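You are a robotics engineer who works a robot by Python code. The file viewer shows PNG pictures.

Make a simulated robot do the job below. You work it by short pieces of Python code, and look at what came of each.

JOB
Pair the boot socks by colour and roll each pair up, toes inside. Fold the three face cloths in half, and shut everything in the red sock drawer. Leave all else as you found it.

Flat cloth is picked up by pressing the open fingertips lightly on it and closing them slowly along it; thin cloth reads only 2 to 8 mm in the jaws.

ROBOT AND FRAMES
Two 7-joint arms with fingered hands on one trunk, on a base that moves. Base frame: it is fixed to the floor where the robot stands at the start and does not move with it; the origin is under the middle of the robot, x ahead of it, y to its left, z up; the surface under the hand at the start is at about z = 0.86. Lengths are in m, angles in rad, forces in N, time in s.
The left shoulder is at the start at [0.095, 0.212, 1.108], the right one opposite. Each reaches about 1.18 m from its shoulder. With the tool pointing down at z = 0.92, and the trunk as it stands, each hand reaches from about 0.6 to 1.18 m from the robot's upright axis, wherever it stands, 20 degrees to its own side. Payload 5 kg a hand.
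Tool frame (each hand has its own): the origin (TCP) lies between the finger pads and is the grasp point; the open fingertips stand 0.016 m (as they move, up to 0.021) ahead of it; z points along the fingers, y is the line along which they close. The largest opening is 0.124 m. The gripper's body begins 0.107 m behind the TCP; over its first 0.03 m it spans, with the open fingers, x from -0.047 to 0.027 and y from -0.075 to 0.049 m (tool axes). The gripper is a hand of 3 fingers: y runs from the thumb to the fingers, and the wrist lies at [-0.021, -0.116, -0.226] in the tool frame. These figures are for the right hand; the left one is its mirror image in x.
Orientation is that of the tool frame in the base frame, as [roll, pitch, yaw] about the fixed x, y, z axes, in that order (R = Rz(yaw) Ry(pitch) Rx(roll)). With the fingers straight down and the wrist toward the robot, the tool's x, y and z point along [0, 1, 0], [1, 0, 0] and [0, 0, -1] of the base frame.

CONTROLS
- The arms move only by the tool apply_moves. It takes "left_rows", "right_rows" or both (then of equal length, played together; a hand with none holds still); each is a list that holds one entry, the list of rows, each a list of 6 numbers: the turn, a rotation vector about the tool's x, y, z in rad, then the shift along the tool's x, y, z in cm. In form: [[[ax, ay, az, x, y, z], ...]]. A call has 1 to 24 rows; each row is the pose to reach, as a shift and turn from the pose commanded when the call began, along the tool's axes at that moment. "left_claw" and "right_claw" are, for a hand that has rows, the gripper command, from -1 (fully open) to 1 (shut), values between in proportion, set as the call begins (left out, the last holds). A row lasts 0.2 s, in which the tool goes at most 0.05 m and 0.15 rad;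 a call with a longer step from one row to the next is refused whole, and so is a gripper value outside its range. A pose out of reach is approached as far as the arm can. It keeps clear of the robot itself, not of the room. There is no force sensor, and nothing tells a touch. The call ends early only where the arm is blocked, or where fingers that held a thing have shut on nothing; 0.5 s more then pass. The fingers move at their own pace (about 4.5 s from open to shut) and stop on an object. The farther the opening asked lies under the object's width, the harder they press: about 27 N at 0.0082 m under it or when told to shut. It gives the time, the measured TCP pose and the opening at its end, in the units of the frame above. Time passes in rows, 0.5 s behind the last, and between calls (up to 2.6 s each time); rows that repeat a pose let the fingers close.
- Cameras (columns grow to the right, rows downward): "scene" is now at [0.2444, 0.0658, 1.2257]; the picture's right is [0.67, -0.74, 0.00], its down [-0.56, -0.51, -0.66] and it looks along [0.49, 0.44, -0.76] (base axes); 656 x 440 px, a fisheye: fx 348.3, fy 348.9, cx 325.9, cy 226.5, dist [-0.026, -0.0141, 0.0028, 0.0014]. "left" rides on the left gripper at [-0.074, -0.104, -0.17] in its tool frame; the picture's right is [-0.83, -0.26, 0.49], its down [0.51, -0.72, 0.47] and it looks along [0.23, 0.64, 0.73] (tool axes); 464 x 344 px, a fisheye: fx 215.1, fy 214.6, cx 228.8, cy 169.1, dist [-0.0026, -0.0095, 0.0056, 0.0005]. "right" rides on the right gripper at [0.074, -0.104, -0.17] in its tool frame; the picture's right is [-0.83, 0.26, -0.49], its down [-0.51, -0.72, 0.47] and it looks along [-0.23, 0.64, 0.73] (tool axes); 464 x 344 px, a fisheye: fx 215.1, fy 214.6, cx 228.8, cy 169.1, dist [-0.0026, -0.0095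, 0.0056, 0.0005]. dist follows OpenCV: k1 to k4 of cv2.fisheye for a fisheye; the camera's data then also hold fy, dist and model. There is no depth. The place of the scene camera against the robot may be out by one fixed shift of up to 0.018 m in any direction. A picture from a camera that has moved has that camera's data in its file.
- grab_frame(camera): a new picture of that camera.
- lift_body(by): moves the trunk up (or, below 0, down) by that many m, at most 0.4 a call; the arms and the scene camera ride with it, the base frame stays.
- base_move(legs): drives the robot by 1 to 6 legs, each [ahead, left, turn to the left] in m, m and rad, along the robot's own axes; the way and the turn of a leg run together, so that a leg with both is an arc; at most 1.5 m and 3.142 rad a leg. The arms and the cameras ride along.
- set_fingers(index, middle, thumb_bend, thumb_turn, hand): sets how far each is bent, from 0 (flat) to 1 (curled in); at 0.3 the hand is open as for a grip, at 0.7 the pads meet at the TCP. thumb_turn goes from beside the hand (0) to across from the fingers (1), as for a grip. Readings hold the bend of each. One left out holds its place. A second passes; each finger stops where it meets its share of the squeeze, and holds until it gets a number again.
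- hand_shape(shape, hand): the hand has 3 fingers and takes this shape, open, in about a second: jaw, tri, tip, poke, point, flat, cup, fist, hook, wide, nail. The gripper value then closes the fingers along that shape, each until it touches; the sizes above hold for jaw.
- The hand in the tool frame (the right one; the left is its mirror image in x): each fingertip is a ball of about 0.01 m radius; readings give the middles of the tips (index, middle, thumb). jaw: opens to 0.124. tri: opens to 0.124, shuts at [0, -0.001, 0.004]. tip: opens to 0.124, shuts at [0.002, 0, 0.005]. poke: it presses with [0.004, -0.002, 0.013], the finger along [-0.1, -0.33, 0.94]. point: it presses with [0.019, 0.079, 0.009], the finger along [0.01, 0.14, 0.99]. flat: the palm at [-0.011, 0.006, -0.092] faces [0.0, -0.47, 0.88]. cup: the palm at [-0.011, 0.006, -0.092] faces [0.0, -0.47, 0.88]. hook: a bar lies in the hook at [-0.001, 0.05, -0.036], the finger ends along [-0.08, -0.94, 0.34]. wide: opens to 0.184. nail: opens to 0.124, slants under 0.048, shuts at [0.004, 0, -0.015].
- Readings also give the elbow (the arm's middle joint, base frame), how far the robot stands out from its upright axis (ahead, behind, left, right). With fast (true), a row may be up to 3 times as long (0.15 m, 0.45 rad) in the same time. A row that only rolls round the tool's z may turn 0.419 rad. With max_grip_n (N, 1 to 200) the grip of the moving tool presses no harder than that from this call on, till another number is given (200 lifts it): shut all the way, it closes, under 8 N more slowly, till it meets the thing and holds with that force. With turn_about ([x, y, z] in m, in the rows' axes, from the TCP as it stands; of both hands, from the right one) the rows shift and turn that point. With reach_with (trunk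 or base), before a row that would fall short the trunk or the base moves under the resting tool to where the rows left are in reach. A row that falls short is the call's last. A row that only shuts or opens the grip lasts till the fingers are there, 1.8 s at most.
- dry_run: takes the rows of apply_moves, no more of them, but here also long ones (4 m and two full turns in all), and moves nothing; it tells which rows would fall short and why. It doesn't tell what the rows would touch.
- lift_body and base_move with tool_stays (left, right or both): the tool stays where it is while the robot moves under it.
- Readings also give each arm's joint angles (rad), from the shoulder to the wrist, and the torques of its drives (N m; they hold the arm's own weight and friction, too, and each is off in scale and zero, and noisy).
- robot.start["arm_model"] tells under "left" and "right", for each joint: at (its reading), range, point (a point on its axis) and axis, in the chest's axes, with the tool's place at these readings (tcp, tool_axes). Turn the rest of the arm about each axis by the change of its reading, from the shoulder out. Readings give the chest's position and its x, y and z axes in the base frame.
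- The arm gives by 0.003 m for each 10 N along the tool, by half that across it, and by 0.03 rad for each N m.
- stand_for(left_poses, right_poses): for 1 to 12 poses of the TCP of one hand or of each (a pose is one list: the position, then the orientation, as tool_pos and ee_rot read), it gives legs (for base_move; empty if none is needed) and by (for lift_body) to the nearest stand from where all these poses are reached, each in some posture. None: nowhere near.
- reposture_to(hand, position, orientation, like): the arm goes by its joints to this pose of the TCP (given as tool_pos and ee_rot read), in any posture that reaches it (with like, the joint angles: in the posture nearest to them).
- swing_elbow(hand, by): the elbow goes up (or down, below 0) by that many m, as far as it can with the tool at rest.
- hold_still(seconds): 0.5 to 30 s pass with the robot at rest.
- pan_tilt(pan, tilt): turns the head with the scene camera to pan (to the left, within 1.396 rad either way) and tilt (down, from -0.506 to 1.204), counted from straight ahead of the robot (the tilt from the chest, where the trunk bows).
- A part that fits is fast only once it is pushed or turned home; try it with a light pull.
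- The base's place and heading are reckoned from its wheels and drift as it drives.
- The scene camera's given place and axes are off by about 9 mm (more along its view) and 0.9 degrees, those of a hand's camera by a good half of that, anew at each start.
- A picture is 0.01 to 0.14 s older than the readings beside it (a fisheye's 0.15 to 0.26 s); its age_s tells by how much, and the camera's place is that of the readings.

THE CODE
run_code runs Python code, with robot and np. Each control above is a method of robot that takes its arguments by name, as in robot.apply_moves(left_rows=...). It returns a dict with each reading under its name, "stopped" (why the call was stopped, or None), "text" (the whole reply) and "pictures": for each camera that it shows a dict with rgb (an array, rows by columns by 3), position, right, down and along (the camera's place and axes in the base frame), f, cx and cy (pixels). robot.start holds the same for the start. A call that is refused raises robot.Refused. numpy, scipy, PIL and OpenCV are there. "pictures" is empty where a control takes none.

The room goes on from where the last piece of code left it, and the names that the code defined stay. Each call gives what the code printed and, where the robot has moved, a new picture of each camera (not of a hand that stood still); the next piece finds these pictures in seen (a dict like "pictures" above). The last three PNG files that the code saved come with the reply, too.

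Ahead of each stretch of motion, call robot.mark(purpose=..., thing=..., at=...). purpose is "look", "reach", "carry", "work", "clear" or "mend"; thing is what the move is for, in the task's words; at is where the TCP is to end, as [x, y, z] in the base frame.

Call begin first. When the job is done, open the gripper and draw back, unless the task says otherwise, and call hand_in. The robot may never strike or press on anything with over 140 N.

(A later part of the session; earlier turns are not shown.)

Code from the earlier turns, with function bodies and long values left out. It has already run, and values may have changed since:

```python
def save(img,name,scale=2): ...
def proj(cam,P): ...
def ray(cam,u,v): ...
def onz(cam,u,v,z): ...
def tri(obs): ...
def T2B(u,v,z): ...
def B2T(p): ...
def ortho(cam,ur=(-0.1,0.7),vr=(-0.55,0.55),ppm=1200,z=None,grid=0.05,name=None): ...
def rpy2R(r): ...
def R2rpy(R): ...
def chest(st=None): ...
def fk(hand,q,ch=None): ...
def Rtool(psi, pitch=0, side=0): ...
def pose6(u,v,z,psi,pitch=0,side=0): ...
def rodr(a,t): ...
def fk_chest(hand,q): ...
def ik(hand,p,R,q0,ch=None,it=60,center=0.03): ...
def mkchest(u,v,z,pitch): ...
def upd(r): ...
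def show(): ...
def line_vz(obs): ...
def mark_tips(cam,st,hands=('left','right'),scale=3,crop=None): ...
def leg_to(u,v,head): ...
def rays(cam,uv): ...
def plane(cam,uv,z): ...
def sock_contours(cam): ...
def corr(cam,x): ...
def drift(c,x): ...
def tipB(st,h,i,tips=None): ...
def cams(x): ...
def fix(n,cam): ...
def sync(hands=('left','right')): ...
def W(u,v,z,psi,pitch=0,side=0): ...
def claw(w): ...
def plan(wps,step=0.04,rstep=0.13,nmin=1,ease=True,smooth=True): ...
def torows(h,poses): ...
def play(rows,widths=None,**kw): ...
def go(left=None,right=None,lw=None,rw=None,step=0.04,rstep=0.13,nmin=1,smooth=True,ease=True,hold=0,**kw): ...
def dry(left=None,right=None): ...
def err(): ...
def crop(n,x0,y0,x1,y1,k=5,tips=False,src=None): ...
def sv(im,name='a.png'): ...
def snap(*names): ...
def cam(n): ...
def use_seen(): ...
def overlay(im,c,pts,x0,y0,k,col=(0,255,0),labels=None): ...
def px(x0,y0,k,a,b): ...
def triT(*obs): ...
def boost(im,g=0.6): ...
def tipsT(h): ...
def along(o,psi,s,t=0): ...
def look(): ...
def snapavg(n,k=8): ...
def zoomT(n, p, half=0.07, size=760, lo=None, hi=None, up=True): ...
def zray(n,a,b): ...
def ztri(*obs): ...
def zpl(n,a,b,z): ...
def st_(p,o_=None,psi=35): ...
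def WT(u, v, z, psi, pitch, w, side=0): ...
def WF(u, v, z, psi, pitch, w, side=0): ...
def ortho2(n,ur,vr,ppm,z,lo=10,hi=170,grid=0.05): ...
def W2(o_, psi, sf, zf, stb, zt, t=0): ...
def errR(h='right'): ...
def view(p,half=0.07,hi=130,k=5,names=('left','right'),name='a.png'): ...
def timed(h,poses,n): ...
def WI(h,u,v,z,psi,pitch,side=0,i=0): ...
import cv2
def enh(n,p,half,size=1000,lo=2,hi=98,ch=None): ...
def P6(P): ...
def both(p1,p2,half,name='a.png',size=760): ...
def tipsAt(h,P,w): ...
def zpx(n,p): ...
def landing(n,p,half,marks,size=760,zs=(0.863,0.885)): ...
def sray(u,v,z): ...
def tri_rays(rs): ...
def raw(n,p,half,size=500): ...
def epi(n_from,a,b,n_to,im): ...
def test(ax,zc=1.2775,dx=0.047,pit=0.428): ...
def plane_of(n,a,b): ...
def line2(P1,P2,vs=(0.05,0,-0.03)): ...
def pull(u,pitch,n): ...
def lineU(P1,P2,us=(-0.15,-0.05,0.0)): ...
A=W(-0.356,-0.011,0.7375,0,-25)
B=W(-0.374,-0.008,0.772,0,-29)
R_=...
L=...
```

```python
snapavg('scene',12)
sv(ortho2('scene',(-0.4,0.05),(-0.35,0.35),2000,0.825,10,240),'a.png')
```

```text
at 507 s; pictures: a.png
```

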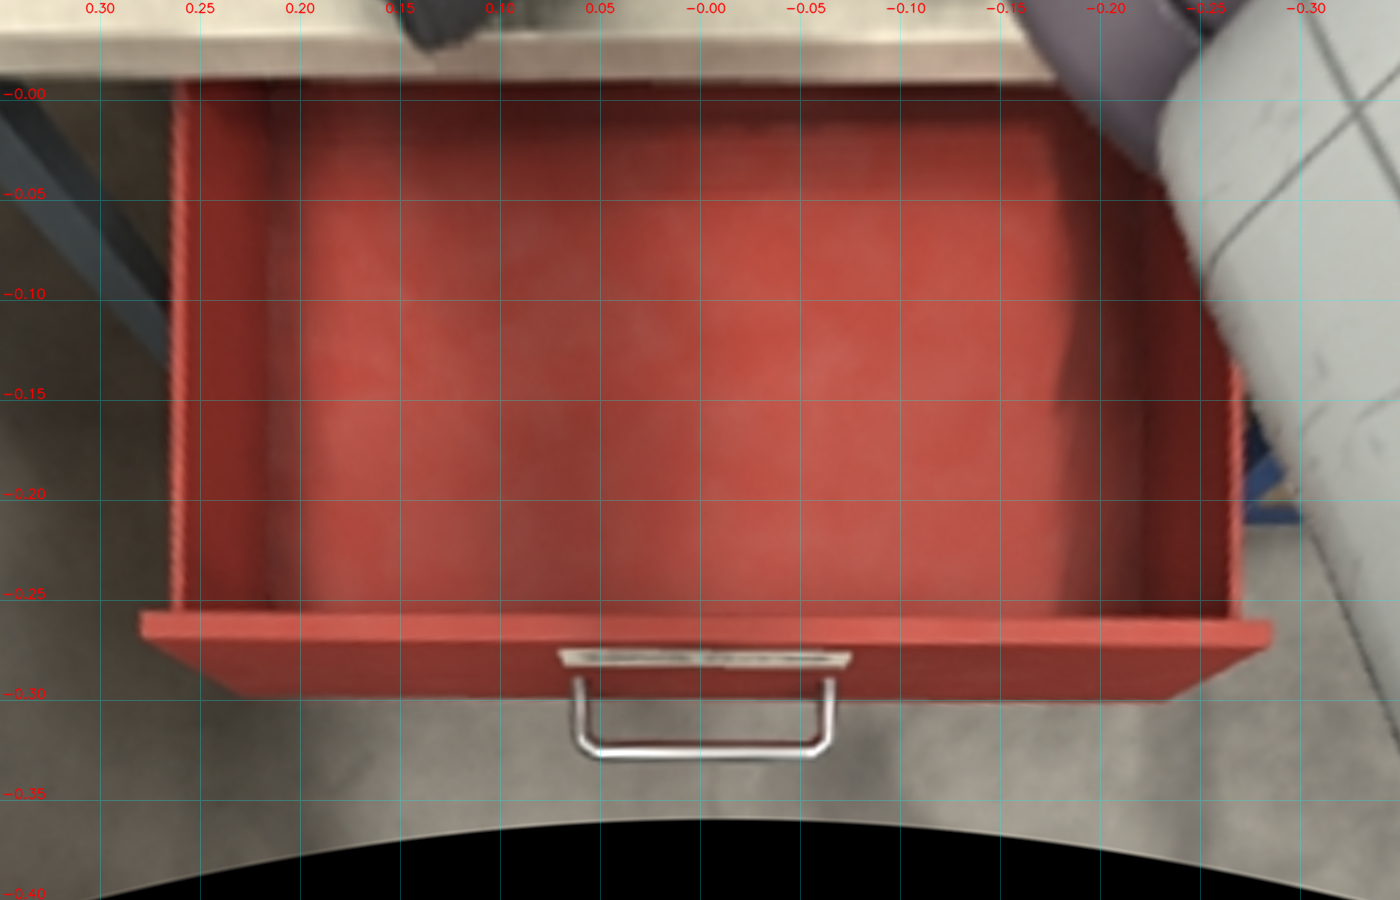

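```python
Lg=W(0.310,0.403,0.8725,-10,-2); Rg=W(0.299,0.182,0.8725,4,-2)
robot.mark(purpose='reach',thing='blue face cloth',at=list(T2B(0.299,0.182,0.8725)))
r=play({'left':timed('left',[W(0.310,0.403,0.895,-10,-2),Lg],[3,3]),'right':timed('right',[W(0.299,0.182,0.895,4,-2),Rg],[3,3])},{'right':0.042})
show(); print(tipsT('left'),tipsT('right'))
```

```text
left T [0.3098 0.403  0.8766] w 0.0405 elbow [-0.25  0.51  1.1 ] q [1.489, 0.747, -0.979, 1.087, 1.101, -0.909, 0.065]
right T [0.2988 0.1816 0.8754] w 0.0411 elbow [-0.13 -0.16  1.11] q [1.634, -0.031, -1.255, 0.904, 0.562, -1.129, 0.915]
[array([0.3375, 0.3898, 0.8729]), array([0.3427, 0.414 , 0.8733]), array([0.2796, 0.4093, 0.8723])] [array([0.3295, 0.1932, 0.8713]), array([0.3304, 0.1677, 0.8713]), array([0.2684, 0.1794, 0.8717])]
at 509 s; pictures: scene, right, left
```

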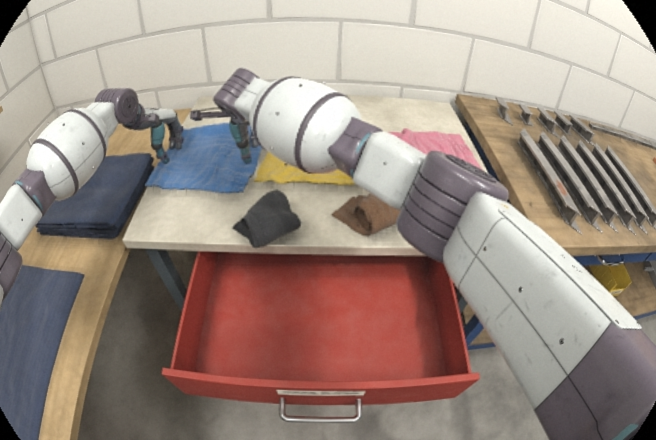

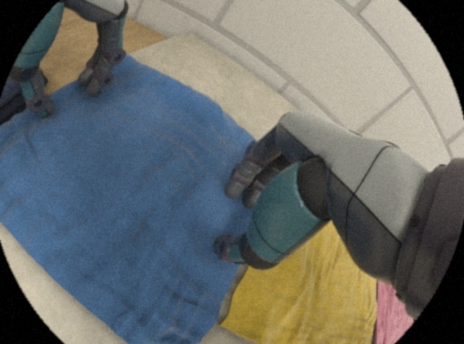

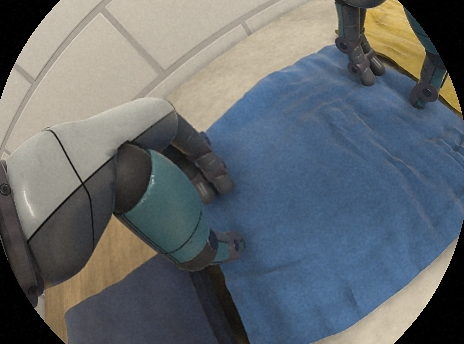

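```python
robot.mark(purpose='work',thing='blue face cloth',at=list(T2B(0.27,0.175,1.03)))
r=play({'left':timed('left',[Lg],[10]),'right':timed('right',[Rg],[10])},{'left':0,'right':0})
print(tipsT('left'),tipsT('right'))
L=[W(0.309,0.403,0.93,-10,-2),W(0.285,0.393,1.035,-8,-4)]; R_=[W(0.30,0.182,0.93,4,-2),W(0.283,0.172,1.035,7,-4)]
r=go(left=L,right=R_,step=0.025)
show()
```

```text
[array([0.3123, 0.393 , 0.872 ]), array([0.3154, 0.4154, 0.873 ]), array([0.2938, 0.4056, 0.8724])] [array([0.3054, 0.1889, 0.8709]), array([0.306 , 0.1674, 0.8715]), array([0.2858, 0.179 , 0.8719])]
left T [0.2854 0.3932 1.0345] w 0.0 elbow [-0.26  0.55  1.16] q [1.613, 0.852, -0.949, 1.326, 1.079, -1.112, 0.237]
right T [0.284  0.1716 1.0345] w 0.0 elbow [-0.11 -0.21  1.17] q [1.759, 0.058, -1.178, 1.138, 0.644, -1.325, 0.869]
at 515 s; pictures: scene, right, left
```

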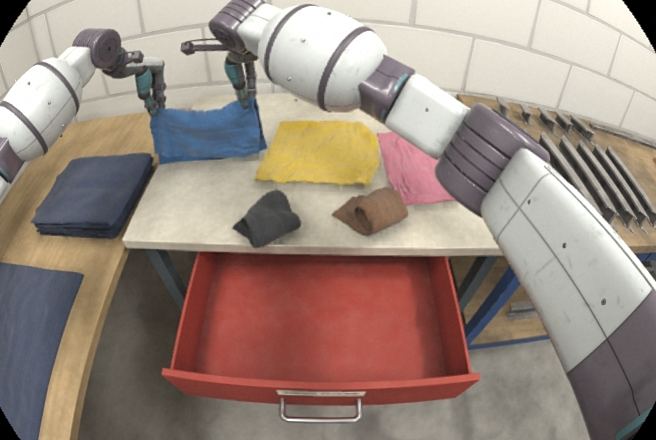

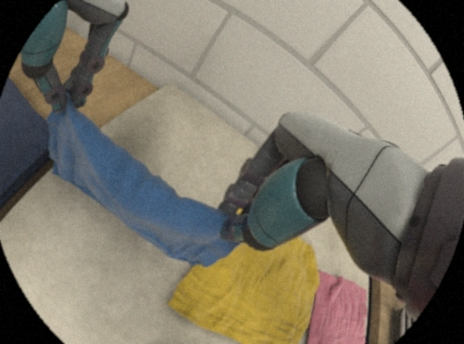

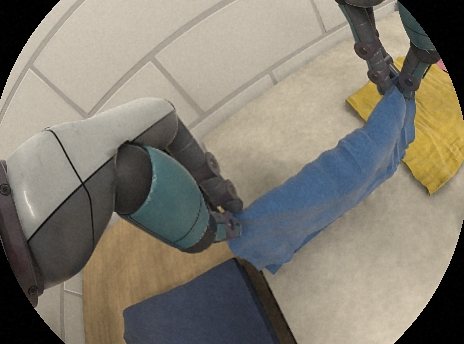

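```python
snapavg('scene',8);snapavg('left',8);snapavg('right',8)
p=[0.285,0.285,0.96]
sv(np.hstack([enh('left',p,0.17,640),enh('scene',p,0.17,640),enh('right',p,0.17,640)]))
```

```text
at 519 s; pictures: a.png
```

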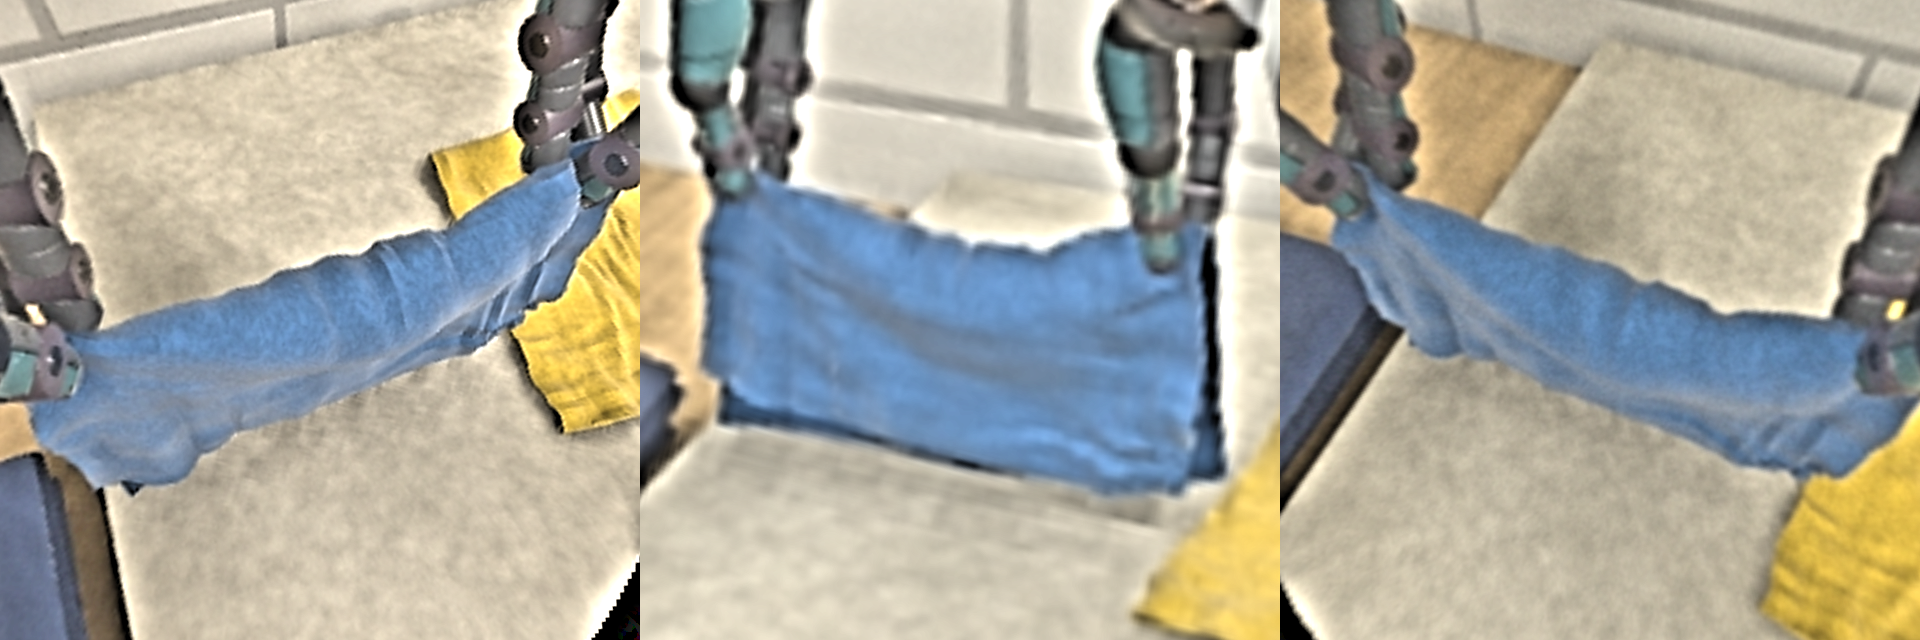

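```python
print('near-left',ztri(('left',100,487),('scene',66,374)), ztri(('right',60,248),('scene',66,374)))
print('far-left',ztri(('left',137,492),('scene',80,421)))
print('near-right',ztri(('right',548,478),('scene',545,490)), ztri(('left',520,315),('scene',545,490)))
def atU(n,a,b,u):
    o,d=zray(n,a,b);ot=B2T(o);dt=B2T(o+d)-ot;return (ot+dt*(u-ot[0])/dt[0]).round(3)
for u in (0.27,0.285,0.30): print(u,atU('scene',66,374,u),atU('scene',80,421,u),atU('scene',545,490,u),atU('scene',582,475,u))
snapavg('scene',24)
sv(np.array(zoomT('scene',[0.285,0.285,0.96],0.16,1400,0,220))[300:1150])
```

```text
near-left (array([0.262, 0.427, 0.908]), [0.002, 0.002]) (array([0.297, 0.468, 0.896]), [0.0215, 0.0215])
far-left (array([0.259, 0.417, 0.88 ]), [0.0036, 0.0036])
near-right (array([0.264, 0.147, 0.903]), [0.0067, 0.0067]) (array([0.264, 0.15 , 0.901]), [0.003, 0.003])
0.27 [0.27  0.435 0.901] [0.27  0.428 0.871] [0.27  0.154 0.894] [0.27  0.135 0.908]
0.285 [0.285 0.444 0.891] [0.285 0.437 0.86 ] [0.285 0.157 0.883] [0.285 0.138 0.898]
0.3 [0.3   0.453 0.88 ] [0.3   0.446 0.849] [0.3   0.16  0.872] [0.3   0.141 0.887]
at 519 s; pictures: a.png
```

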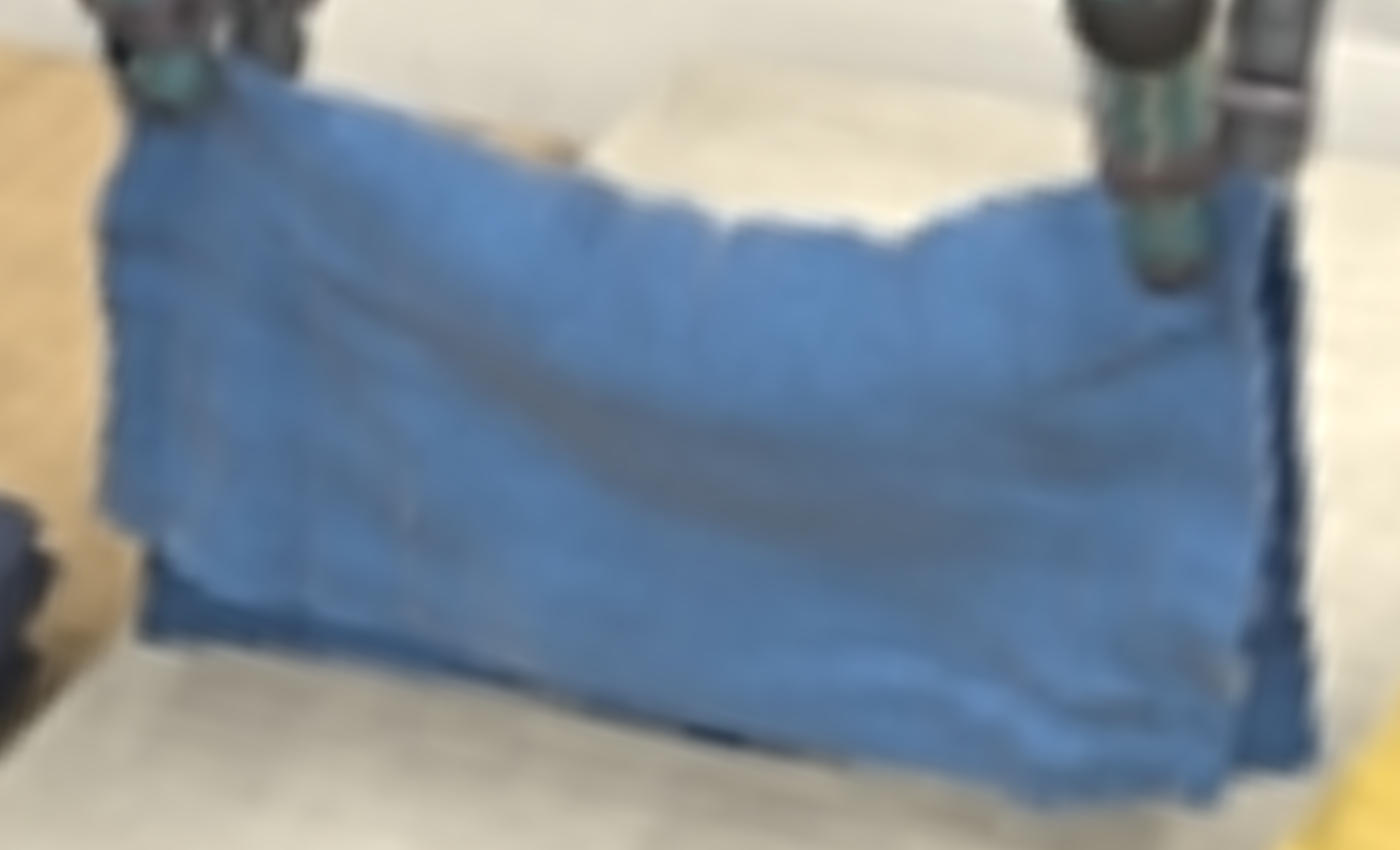

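```python
def pair(u,vc,z,pitch,sep=0.226,toe=8,du=0):
    return W(u+du,vc+sep/2,z,-toe,pitch),W(u-du,vc-sep/2,z,toe,pitch)
def pairs(lst,**k):
    P=[pair(*a,**k) for a in lst]; return [p[0] for p in P],[p[1] for p in P]
carry=[(0.17,0.25,1.085,-2),(0.0,0.17,1.085,4),(-0.09,0.10,1.0,14),(-0.19,0.08,0.89,23)]
lay=[(-0.205,0.08,0.862,24),(-0.195,0.08,0.825,24),(-0.165,0.08,0.795,23),(-0.13,0.08,0.76,22),(-0.105,0.08,0.735,20),(-0.095,0.08,0.725,20)]
L,R_=pairs(carry+lay)
d=dry(left=L,right=R_)
```

```text
every row is in reach
left fingertips at the last pose, as now bent (base frame): [[0.359, 0.511, 0.719], [0.353, 0.533, 0.72], [0.339, 0.516, 0.727]]
right fingertips at the last pose, as now bent (base frame): [[0.431, 0.315, 0.718], [0.442, 0.294, 0.718], [0.42, 0.298, 0.725]]
at 519 s; pictures: scene
```

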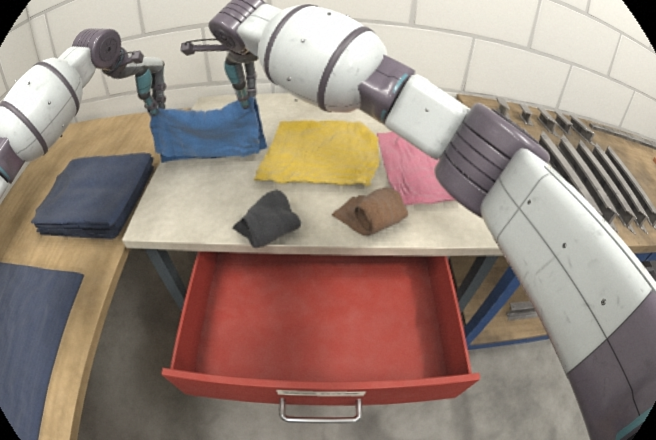

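```python
robot.mark(purpose='carry',thing='blue face cloth',at=list(T2B(-0.095,-0.033,0.725)))
L,R_=pairs(carry+lay[:1])
r=go(left=L,right=R_,step=0.03)
show()
snapavg('scene',4);snapavg('left',4);snapavg('right',4)
p=[-0.21,0.08,0.77]
sv(np.hstack([enh('left',p,0.17,640),enh('scene',p,0.19,640),enh('right',p,0.17,640)]))
```

```text
left T [-0.2042  0.1928  0.8616] w 0.0 elbow [-0.39  0.62  1.11] q [1.246, 1.105, -1.173, 2.416, 0.946, -1.51, 1.101]
right T [-0.2035 -0.0331  0.8617] w 0.0 elbow [-0.25 -0.49  1.06] q [1.401, 0.695, -1.36, 2.339, 0.89, -1.703, 1.377]
at 526 s; pictures: scene, right, left, a.png
```

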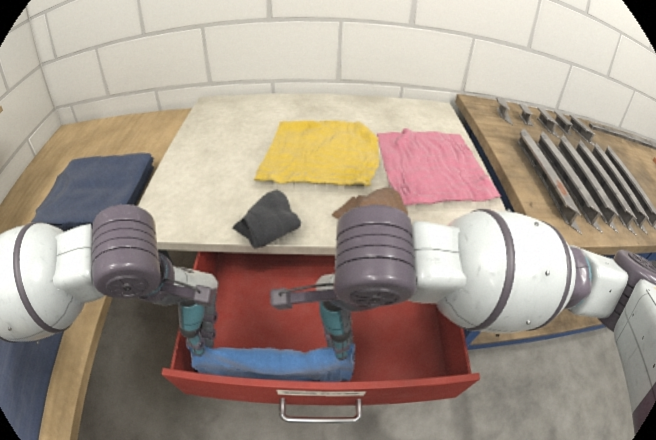

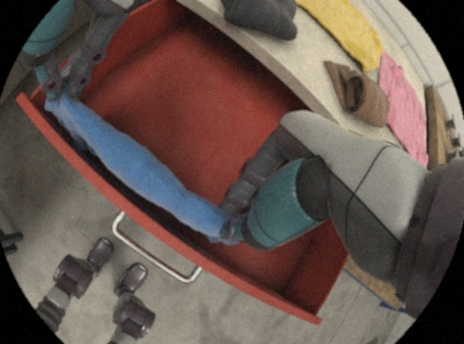

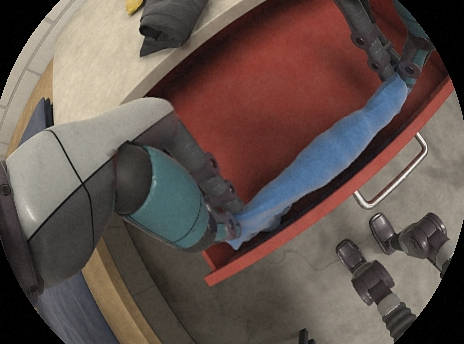

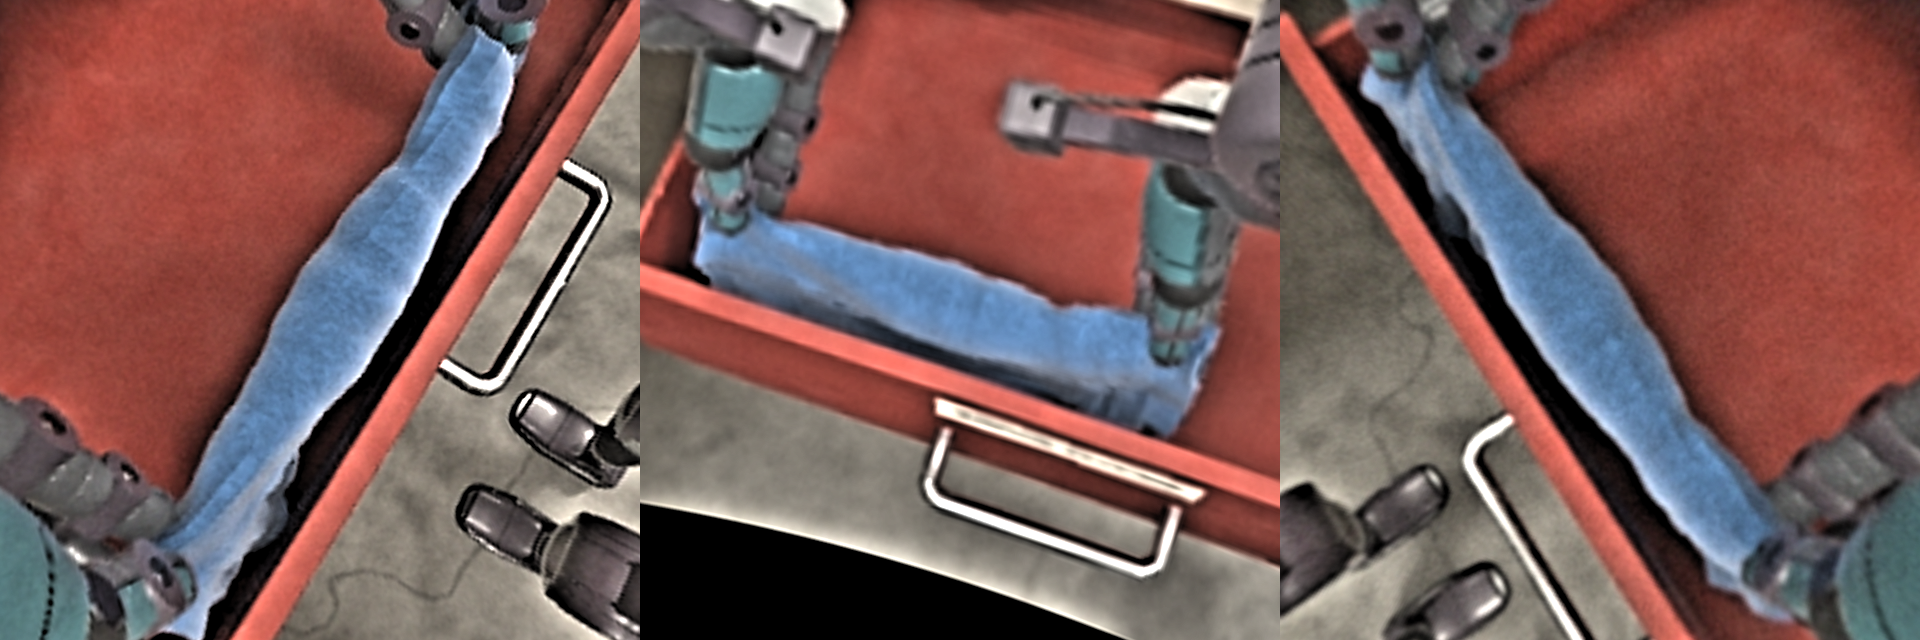

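```python
lay=[(-0.192,0.08,0.832,24),(-0.168,0.08,0.806,24),(-0.143,0.08,0.781,23),(-0.118,0.08,0.754,22),(-0.10,0.08,0.733,21)]
L,R_=pairs(lay)
r=go(left=L,right=R_,step=0.015)
show(); print(tipsT('left'),tipsT('right'))
snapavg('scene',4);snapavg('left',6);snapavg('right',6)
p=[-0.16,0.08,0.71]
sv(np.hstack([enh('left',p,0.17,640),enh('scene',p,0.19,640),enh('right',p,0.17,640)]))
```

```text
left T [-0.0991  0.1928  0.7324] w 0.0 elbow [-0.36  0.58  1.06] q [1.183, 0.965, -1.253, 2.058, 0.775, -1.281, 0.965]
right T [-0.0991 -0.0337  0.7331] w 0.0 elbow [-0.26 -0.48  1.02] q [1.332, 0.654, -1.433, 1.997, 0.719, -1.429, 1.199]
[array([-0.0993,  0.1841,  0.7267]), array([-0.0953,  0.2059,  0.7273]), array([-0.1156,  0.1953,  0.7332])] [array([-0.0968, -0.0253,  0.7267]), array([-0.094 , -0.0498,  0.7266]), array([-0.1121, -0.0381,  0.7342])]
at 529 s; pictures: scene, right, left, a.png
```

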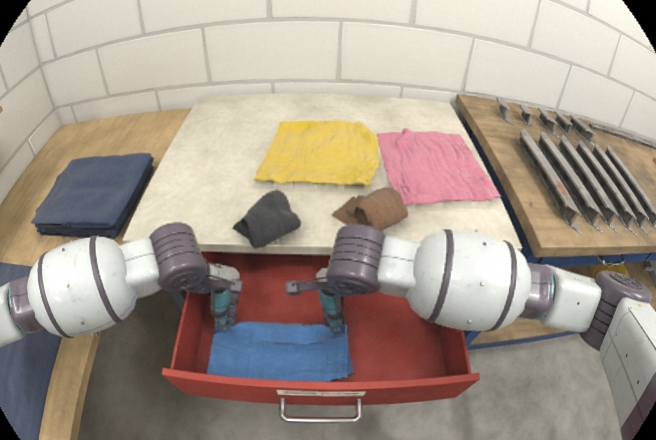

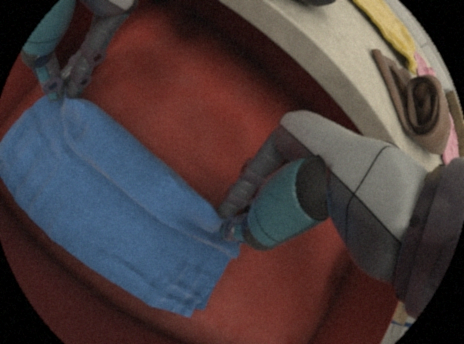

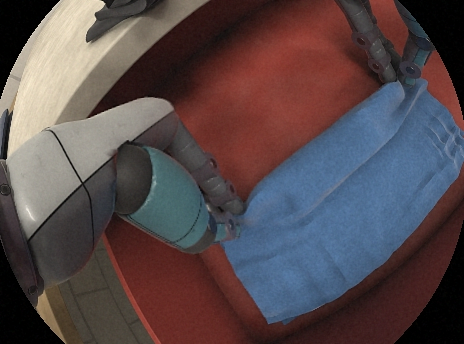

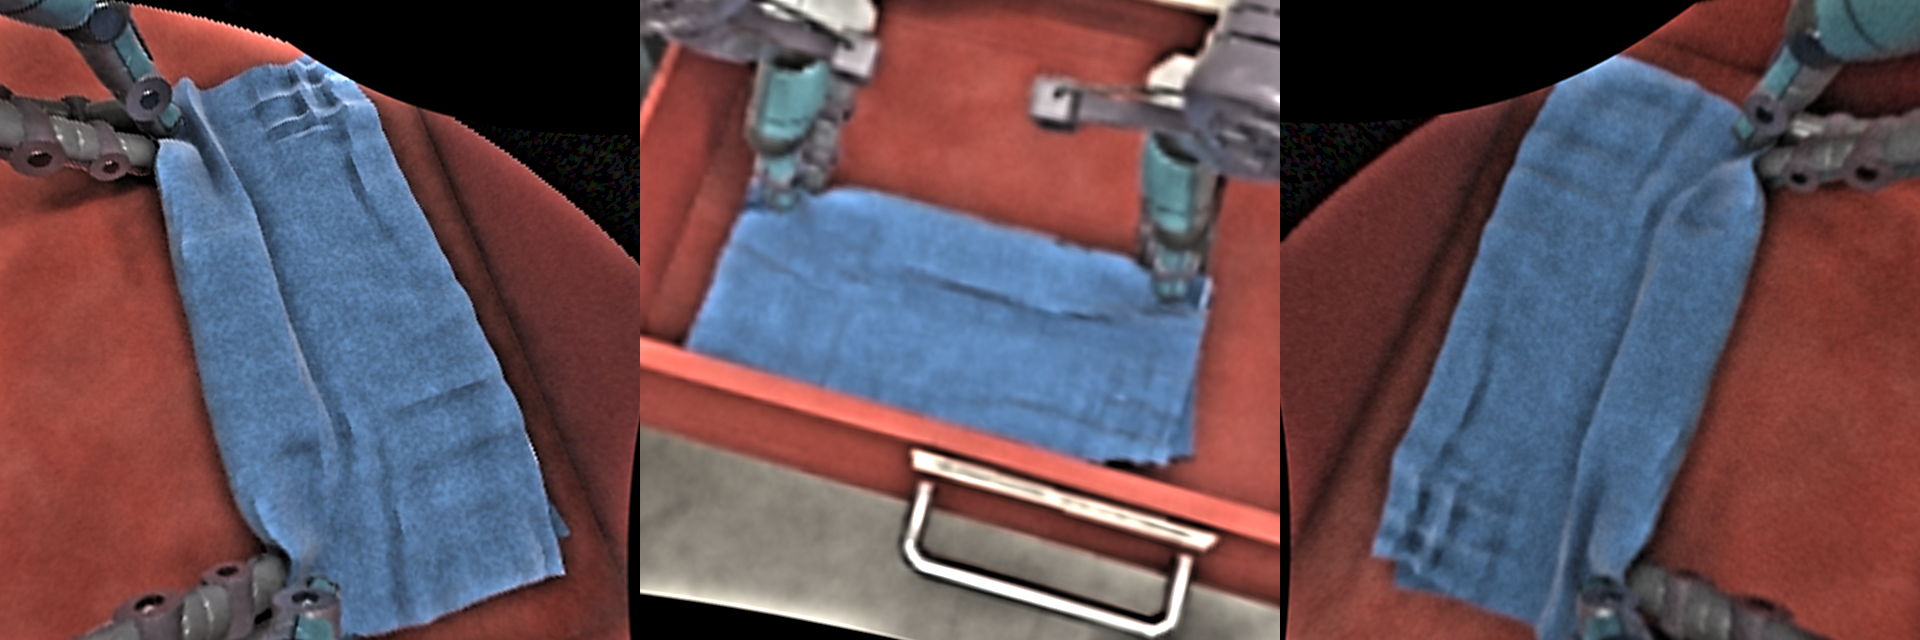

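```python
robot.mark(purpose='clear',thing='blue face cloth',at=list(T2B(-0.115,-0.033,0.78)))
a=pair(-0.098,0.08,0.729,21); b=pair(-0.10,0.08,0.732,20); c_=pair(-0.112,0.08,0.775,12)
r=play({'left':timed('left',[a[0],b[0],c_[0]],[2,3,3]),'right':timed('right',[a[1],b[1],c_[1]],[2,3,3])},{'left':0.026,'right':0.026})
snapavg('left',4);snapavg('right',4);snapavg('scene',4)
sv(np.hstack([ortho2('left',(-0.27,-0.03),(-0.1,0.26),2200,0.706,10,200),ortho2('right',(-0.27,-0.03),(-0.1,0.26),2200,0.706,10,200)]),'b.png')
robot.mark(purpose='reach',thing='yellow face cloth',at=list(T2B(0.326,-0.117,0.873)))
L,R_=pairs([(-0.105,0.07,0.88,6),(-0.03,0.05,0.965,2),(0.15,0.015,0.975,0),(0.327,-0.005,0.925,-2)],sep=0.224)
d=dry(left=L,right=R_)
r=go(left=L,right=R_,lw=0.04,rw=0.04,step=0.04)
show()
snapavg('scene',6);snapavg('left',8);snapavg('right',8)
sv(np.hstack([ortho2('left',(0.14,0.52),(-0.19,0.19),2100,0.863,10,240),ortho2('right',(0.14,0.52),(-0.19,0.19),2100,0.863,10,240)]),'a.png')
```

```text
every row is in reach
left fingertips at the last pose, as now bent (base frame): [[0.805, 0.577, 0.921], [0.8, 0.6, 0.921], [0.758, 0.575, 0.92]]
right fingertips at the last pose, as now bent (base frame): [[0.872, 0.387, 0.92], [0.884, 0.366, 0.921], [0.835, 0.358, 0.92]]
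left T [0.3275 0.1066 0.9257] w 0.0394 elbow [-0.16  0.39  1.11] q [1.613, 0.447, -1.126, 1.203, 0.791, -1.096, 0.579]
right T [ 0.3286 -0.1178  0.925 ] w 0.0377 elbow [-0.16 -0.4   1.13] q [1.667, 0.473, -1.23, 1.197, 0.859, -1.045, 0.613]
at 535 s; pictures: scene, right, left, b.png, a.png
```

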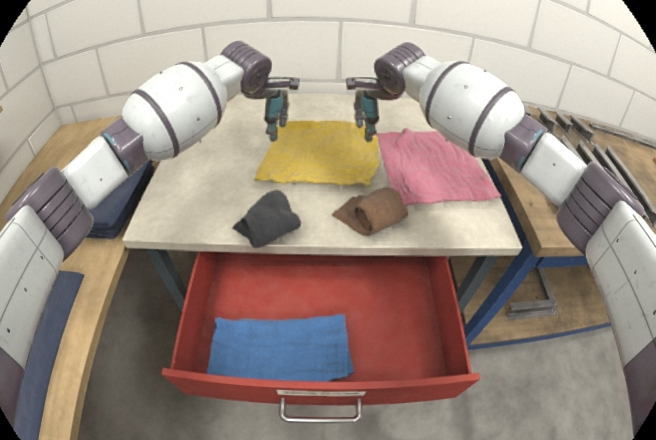

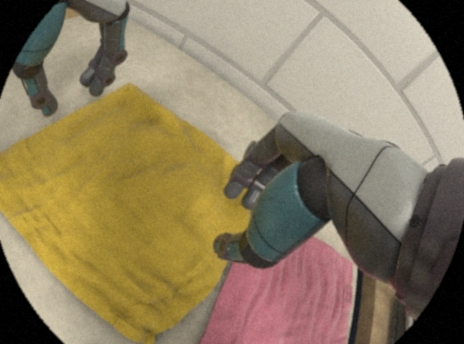

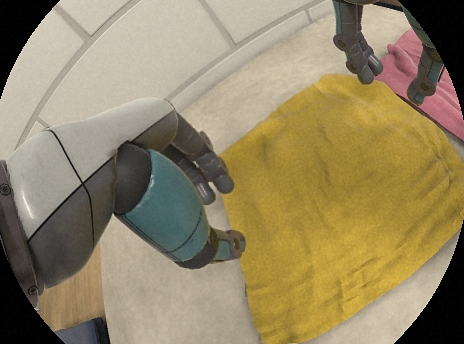

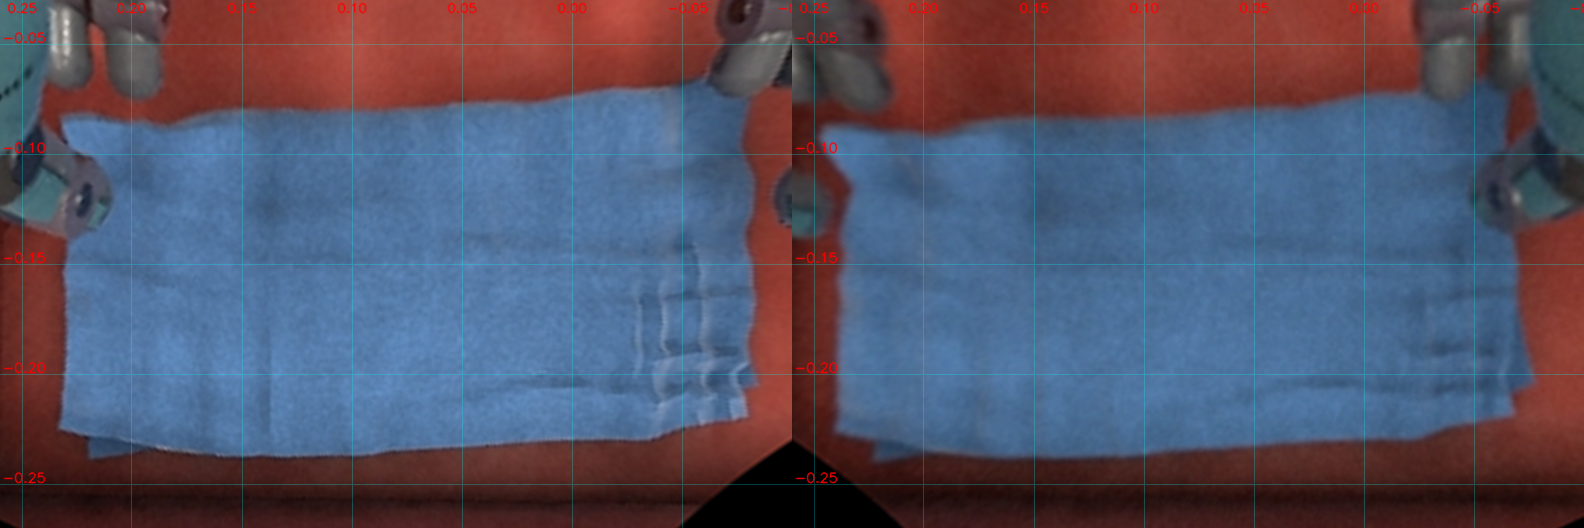

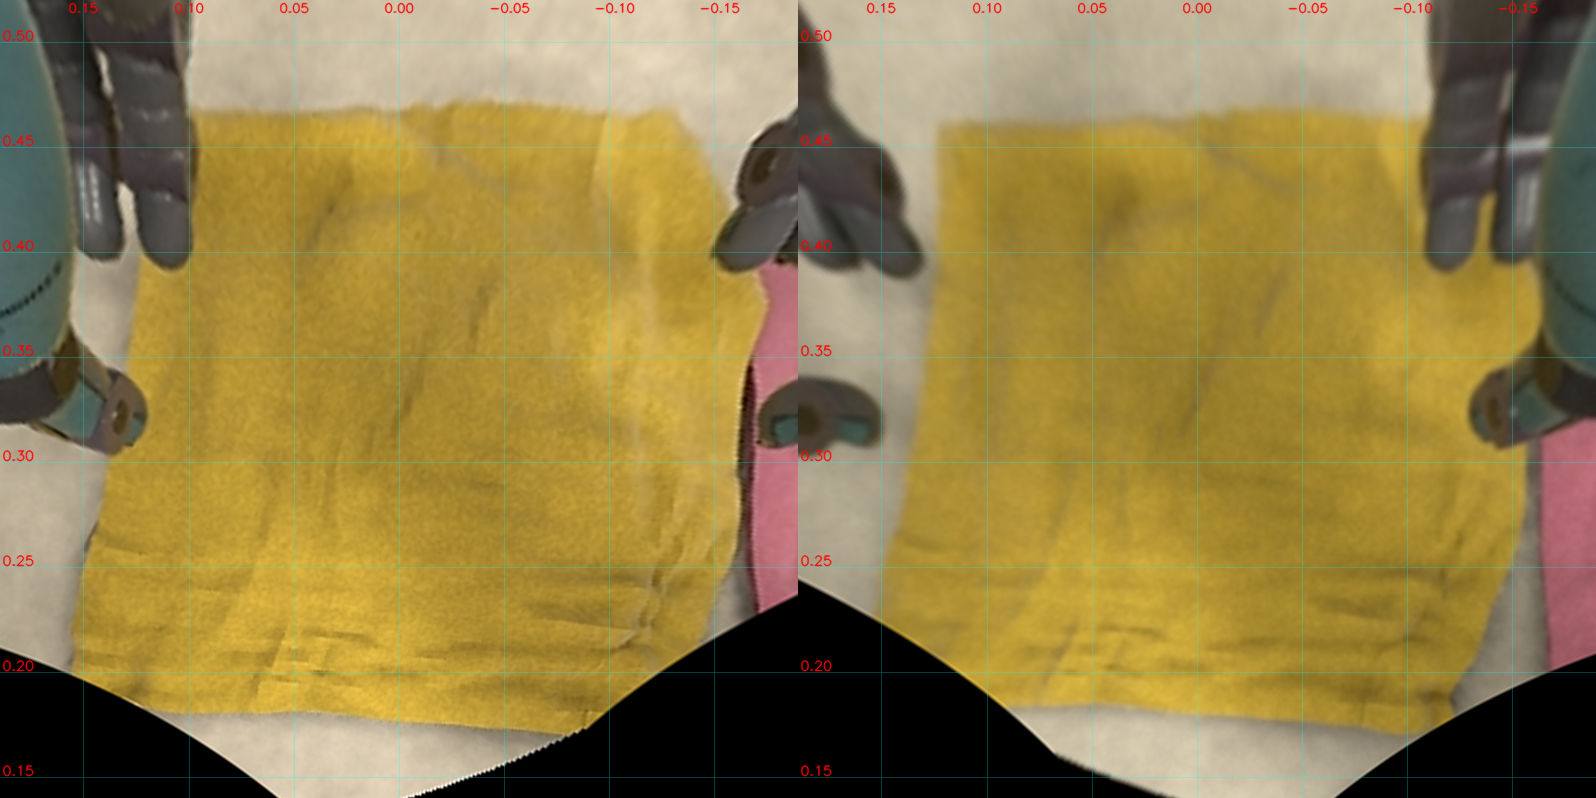

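```python
show()
```

```text
left T [0.3275 0.1066 0.9257] w 0.0394 elbow [-0.16  0.39  1.11] q [1.613, 0.447, -1.126, 1.203, 0.791, -1.096, 0.579]
right T [ 0.3286 -0.1178  0.925 ] w 0.0377 elbow [-0.16 -0.4   1.13] q [1.667, 0.473, -1.23, 1.197, 0.859, -1.045, 0.613]
at 535 s; pictures: none, as the robot has not moved
```

```python
for n in('left','right','scene'): snapavg(n,4)
a=ortho2('left',(0.12,0.52),(-0.05,0.25),2000,0.863,10,240)
b=ortho2('right',(0.12,0.52),(-0.27,0.03),2000,0.863,10,240)
sv(np.hstack([a,b]),'a.png')
sv(cv2.resize(cam('scene')['rgb'],None,fx=2,fy=2,interpolation=cv2.INTER_CUBIC),'b.png')
sv(ortho2('scene',(-0.05,0.55),(-0.5,0.3),1500,0.863,10,240),'c.png')
print(tipsT('left'),tipsT('right'))
```

```text
[array([0.3556, 0.0946, 0.9219]), array([0.3584, 0.1176, 0.9216]), array([0.2973, 0.1106, 0.9205])] [array([ 0.3569, -0.1042,  0.921 ]), array([ 0.3599, -0.1285,  0.9213]), array([ 0.2982, -0.1225,  0.9203])]
at 535 s; pictures: a.png, b.png, c.png
```

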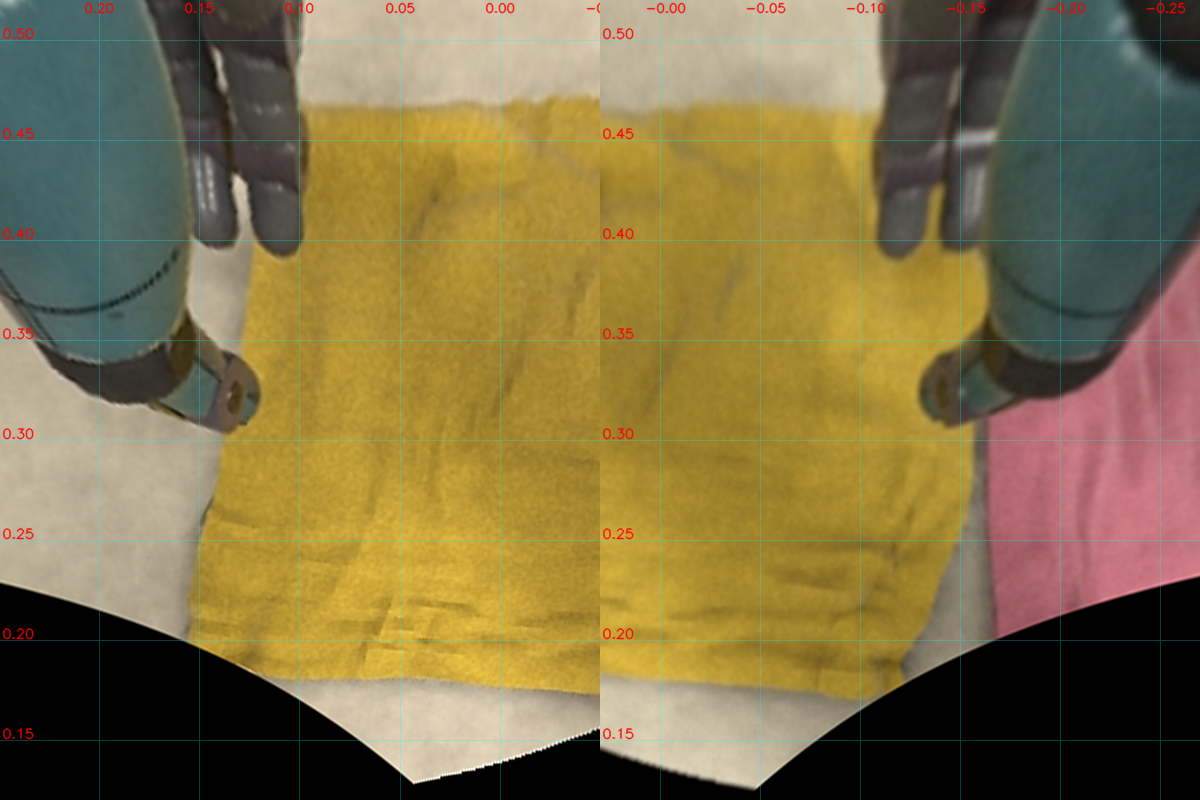

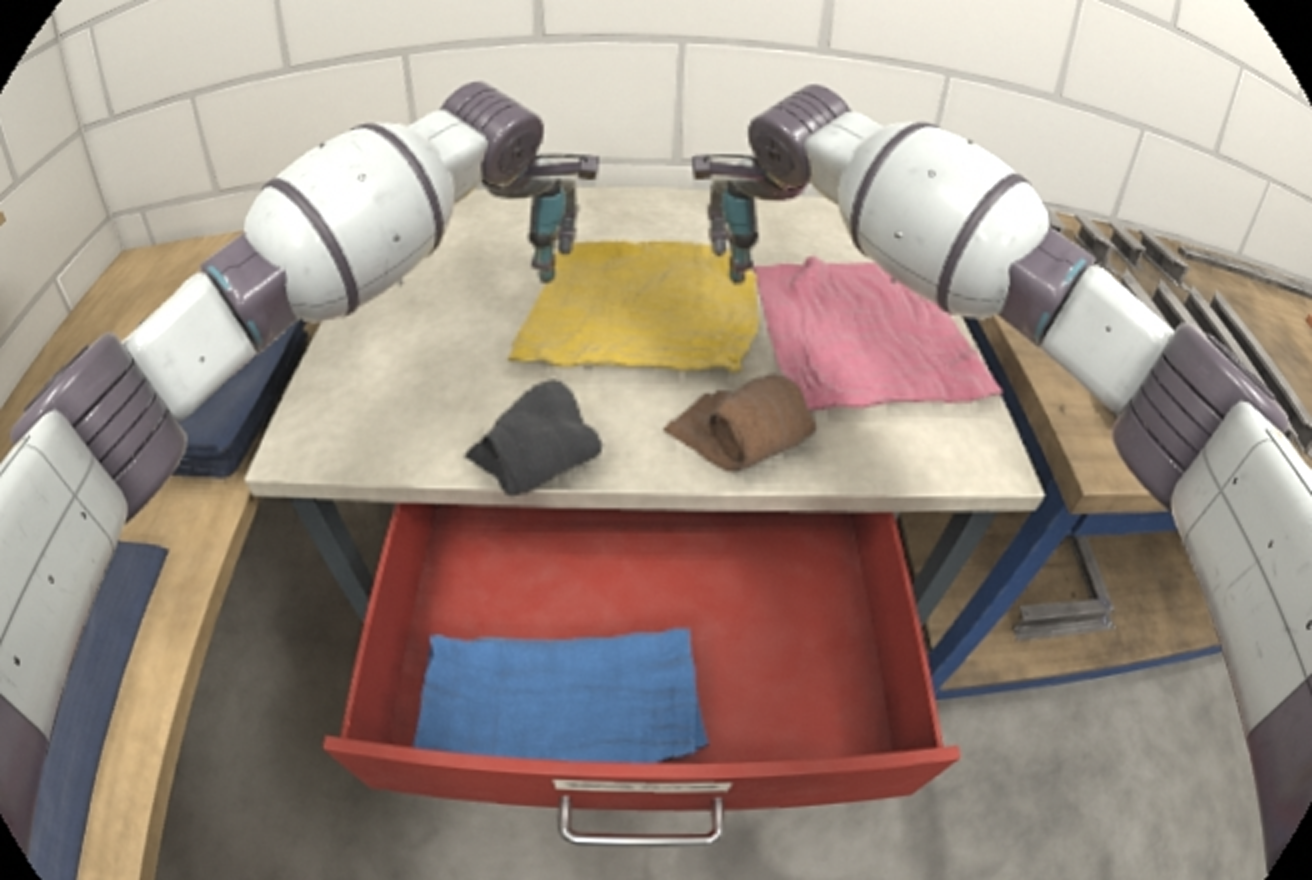

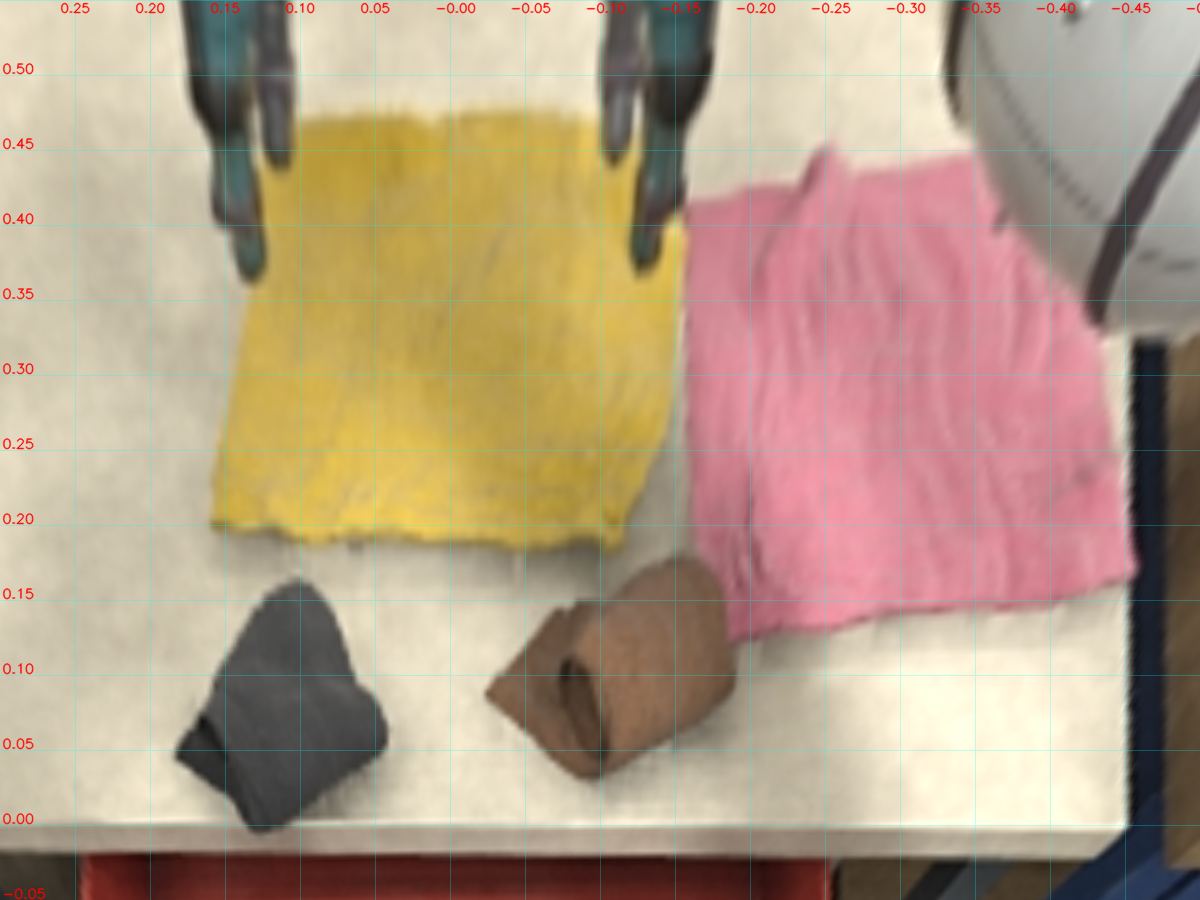

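```python
PL=W(0.323,0.102,0.8725,-8,-2);PR=W(0.319,-0.126,0.8725,8,-2)
robot.mark(purpose='reach',thing='yellow face cloth',at=list(PR[0]))
go(left=PL,right=PR,lw=0.042,rw=0.042,step=0.015)
show();print(tipsT('left'),tipsT('right'))
r=play({'left':timed('left',[PL],[10]),'right':timed('right',[PR],[10])},{'left':0,'right':0})
show();print(tipsT('left'),tipsT('right'))
```

```text
left T [0.3236 0.1023 0.8779] w 0.0422 elbow [-0.17  0.38  1.09] q [1.566, 0.431, -1.148, 1.169, 0.763, -1.035, 0.593]
right T [ 0.3197 -0.1258  0.8761] w 0.0411 elbow [-0.17 -0.41  1.11] q [1.602, 0.482, -1.234, 1.192, 0.819, -0.988, 0.621]
[array([0.3534, 0.0905, 0.8739]), array([0.3563, 0.114 , 0.8741]), array([0.2932, 0.1073, 0.8739])] [array([ 0.3497, -0.1126,  0.8722]), array([ 0.3514, -0.1363,  0.8717]), array([ 0.2888, -0.1305,  0.8721])]
left T [0.3235 0.1027 0.8783] w 0.0 elbow [-0.17  0.38  1.09] q [1.566, 0.433, -1.147, 1.173, 0.759, -1.035, 0.595]
right T [ 0.3202 -0.1258  0.8767] w 0.0 elbow [-0.17 -0.41  1.11] q [1.604, 0.482, -1.234, 1.194, 0.817, -0.988, 0.623]
[array([0.3262, 0.092 , 0.8726]), array([0.3262, 0.119 , 0.8748]), array([0.3074, 0.1047, 0.8736])] [array([ 0.3191, -0.114 ,  0.8728]), array([ 0.3286, -0.1395,  0.8709]), array([ 0.3126, -0.1257,  0.8732])]
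at 541 s; pictures: scene, right, left
```

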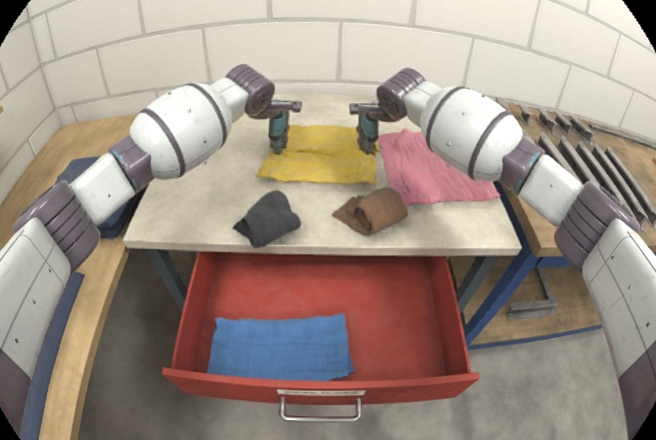

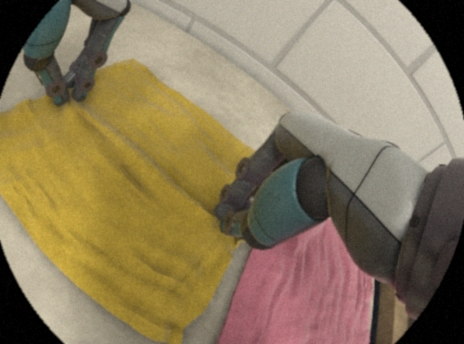

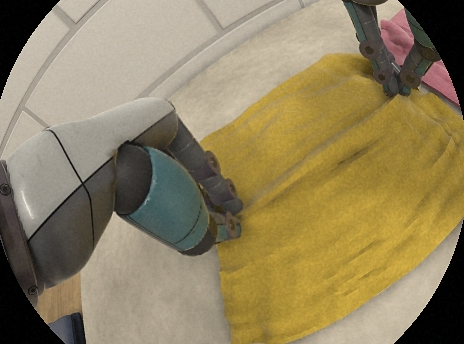

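```python
for n in('left','right','scene'): snapavg(n,4)
a=zoomT('left',(0.32,0.10,0.87),0.06,600);b=zoomT('right',(0.32,-0.126,0.87),0.06,600)
c=zoomT('right',(0.32,0.10,0.87),0.06,600);d=zoomT('left',(0.32,-0.126,0.87),0.06,600)
sv(np.vstack([np.hstack([a,b]),np.hstack([c,d])]),'a.png')
```

```text
at 541 s; pictures: a.png
```

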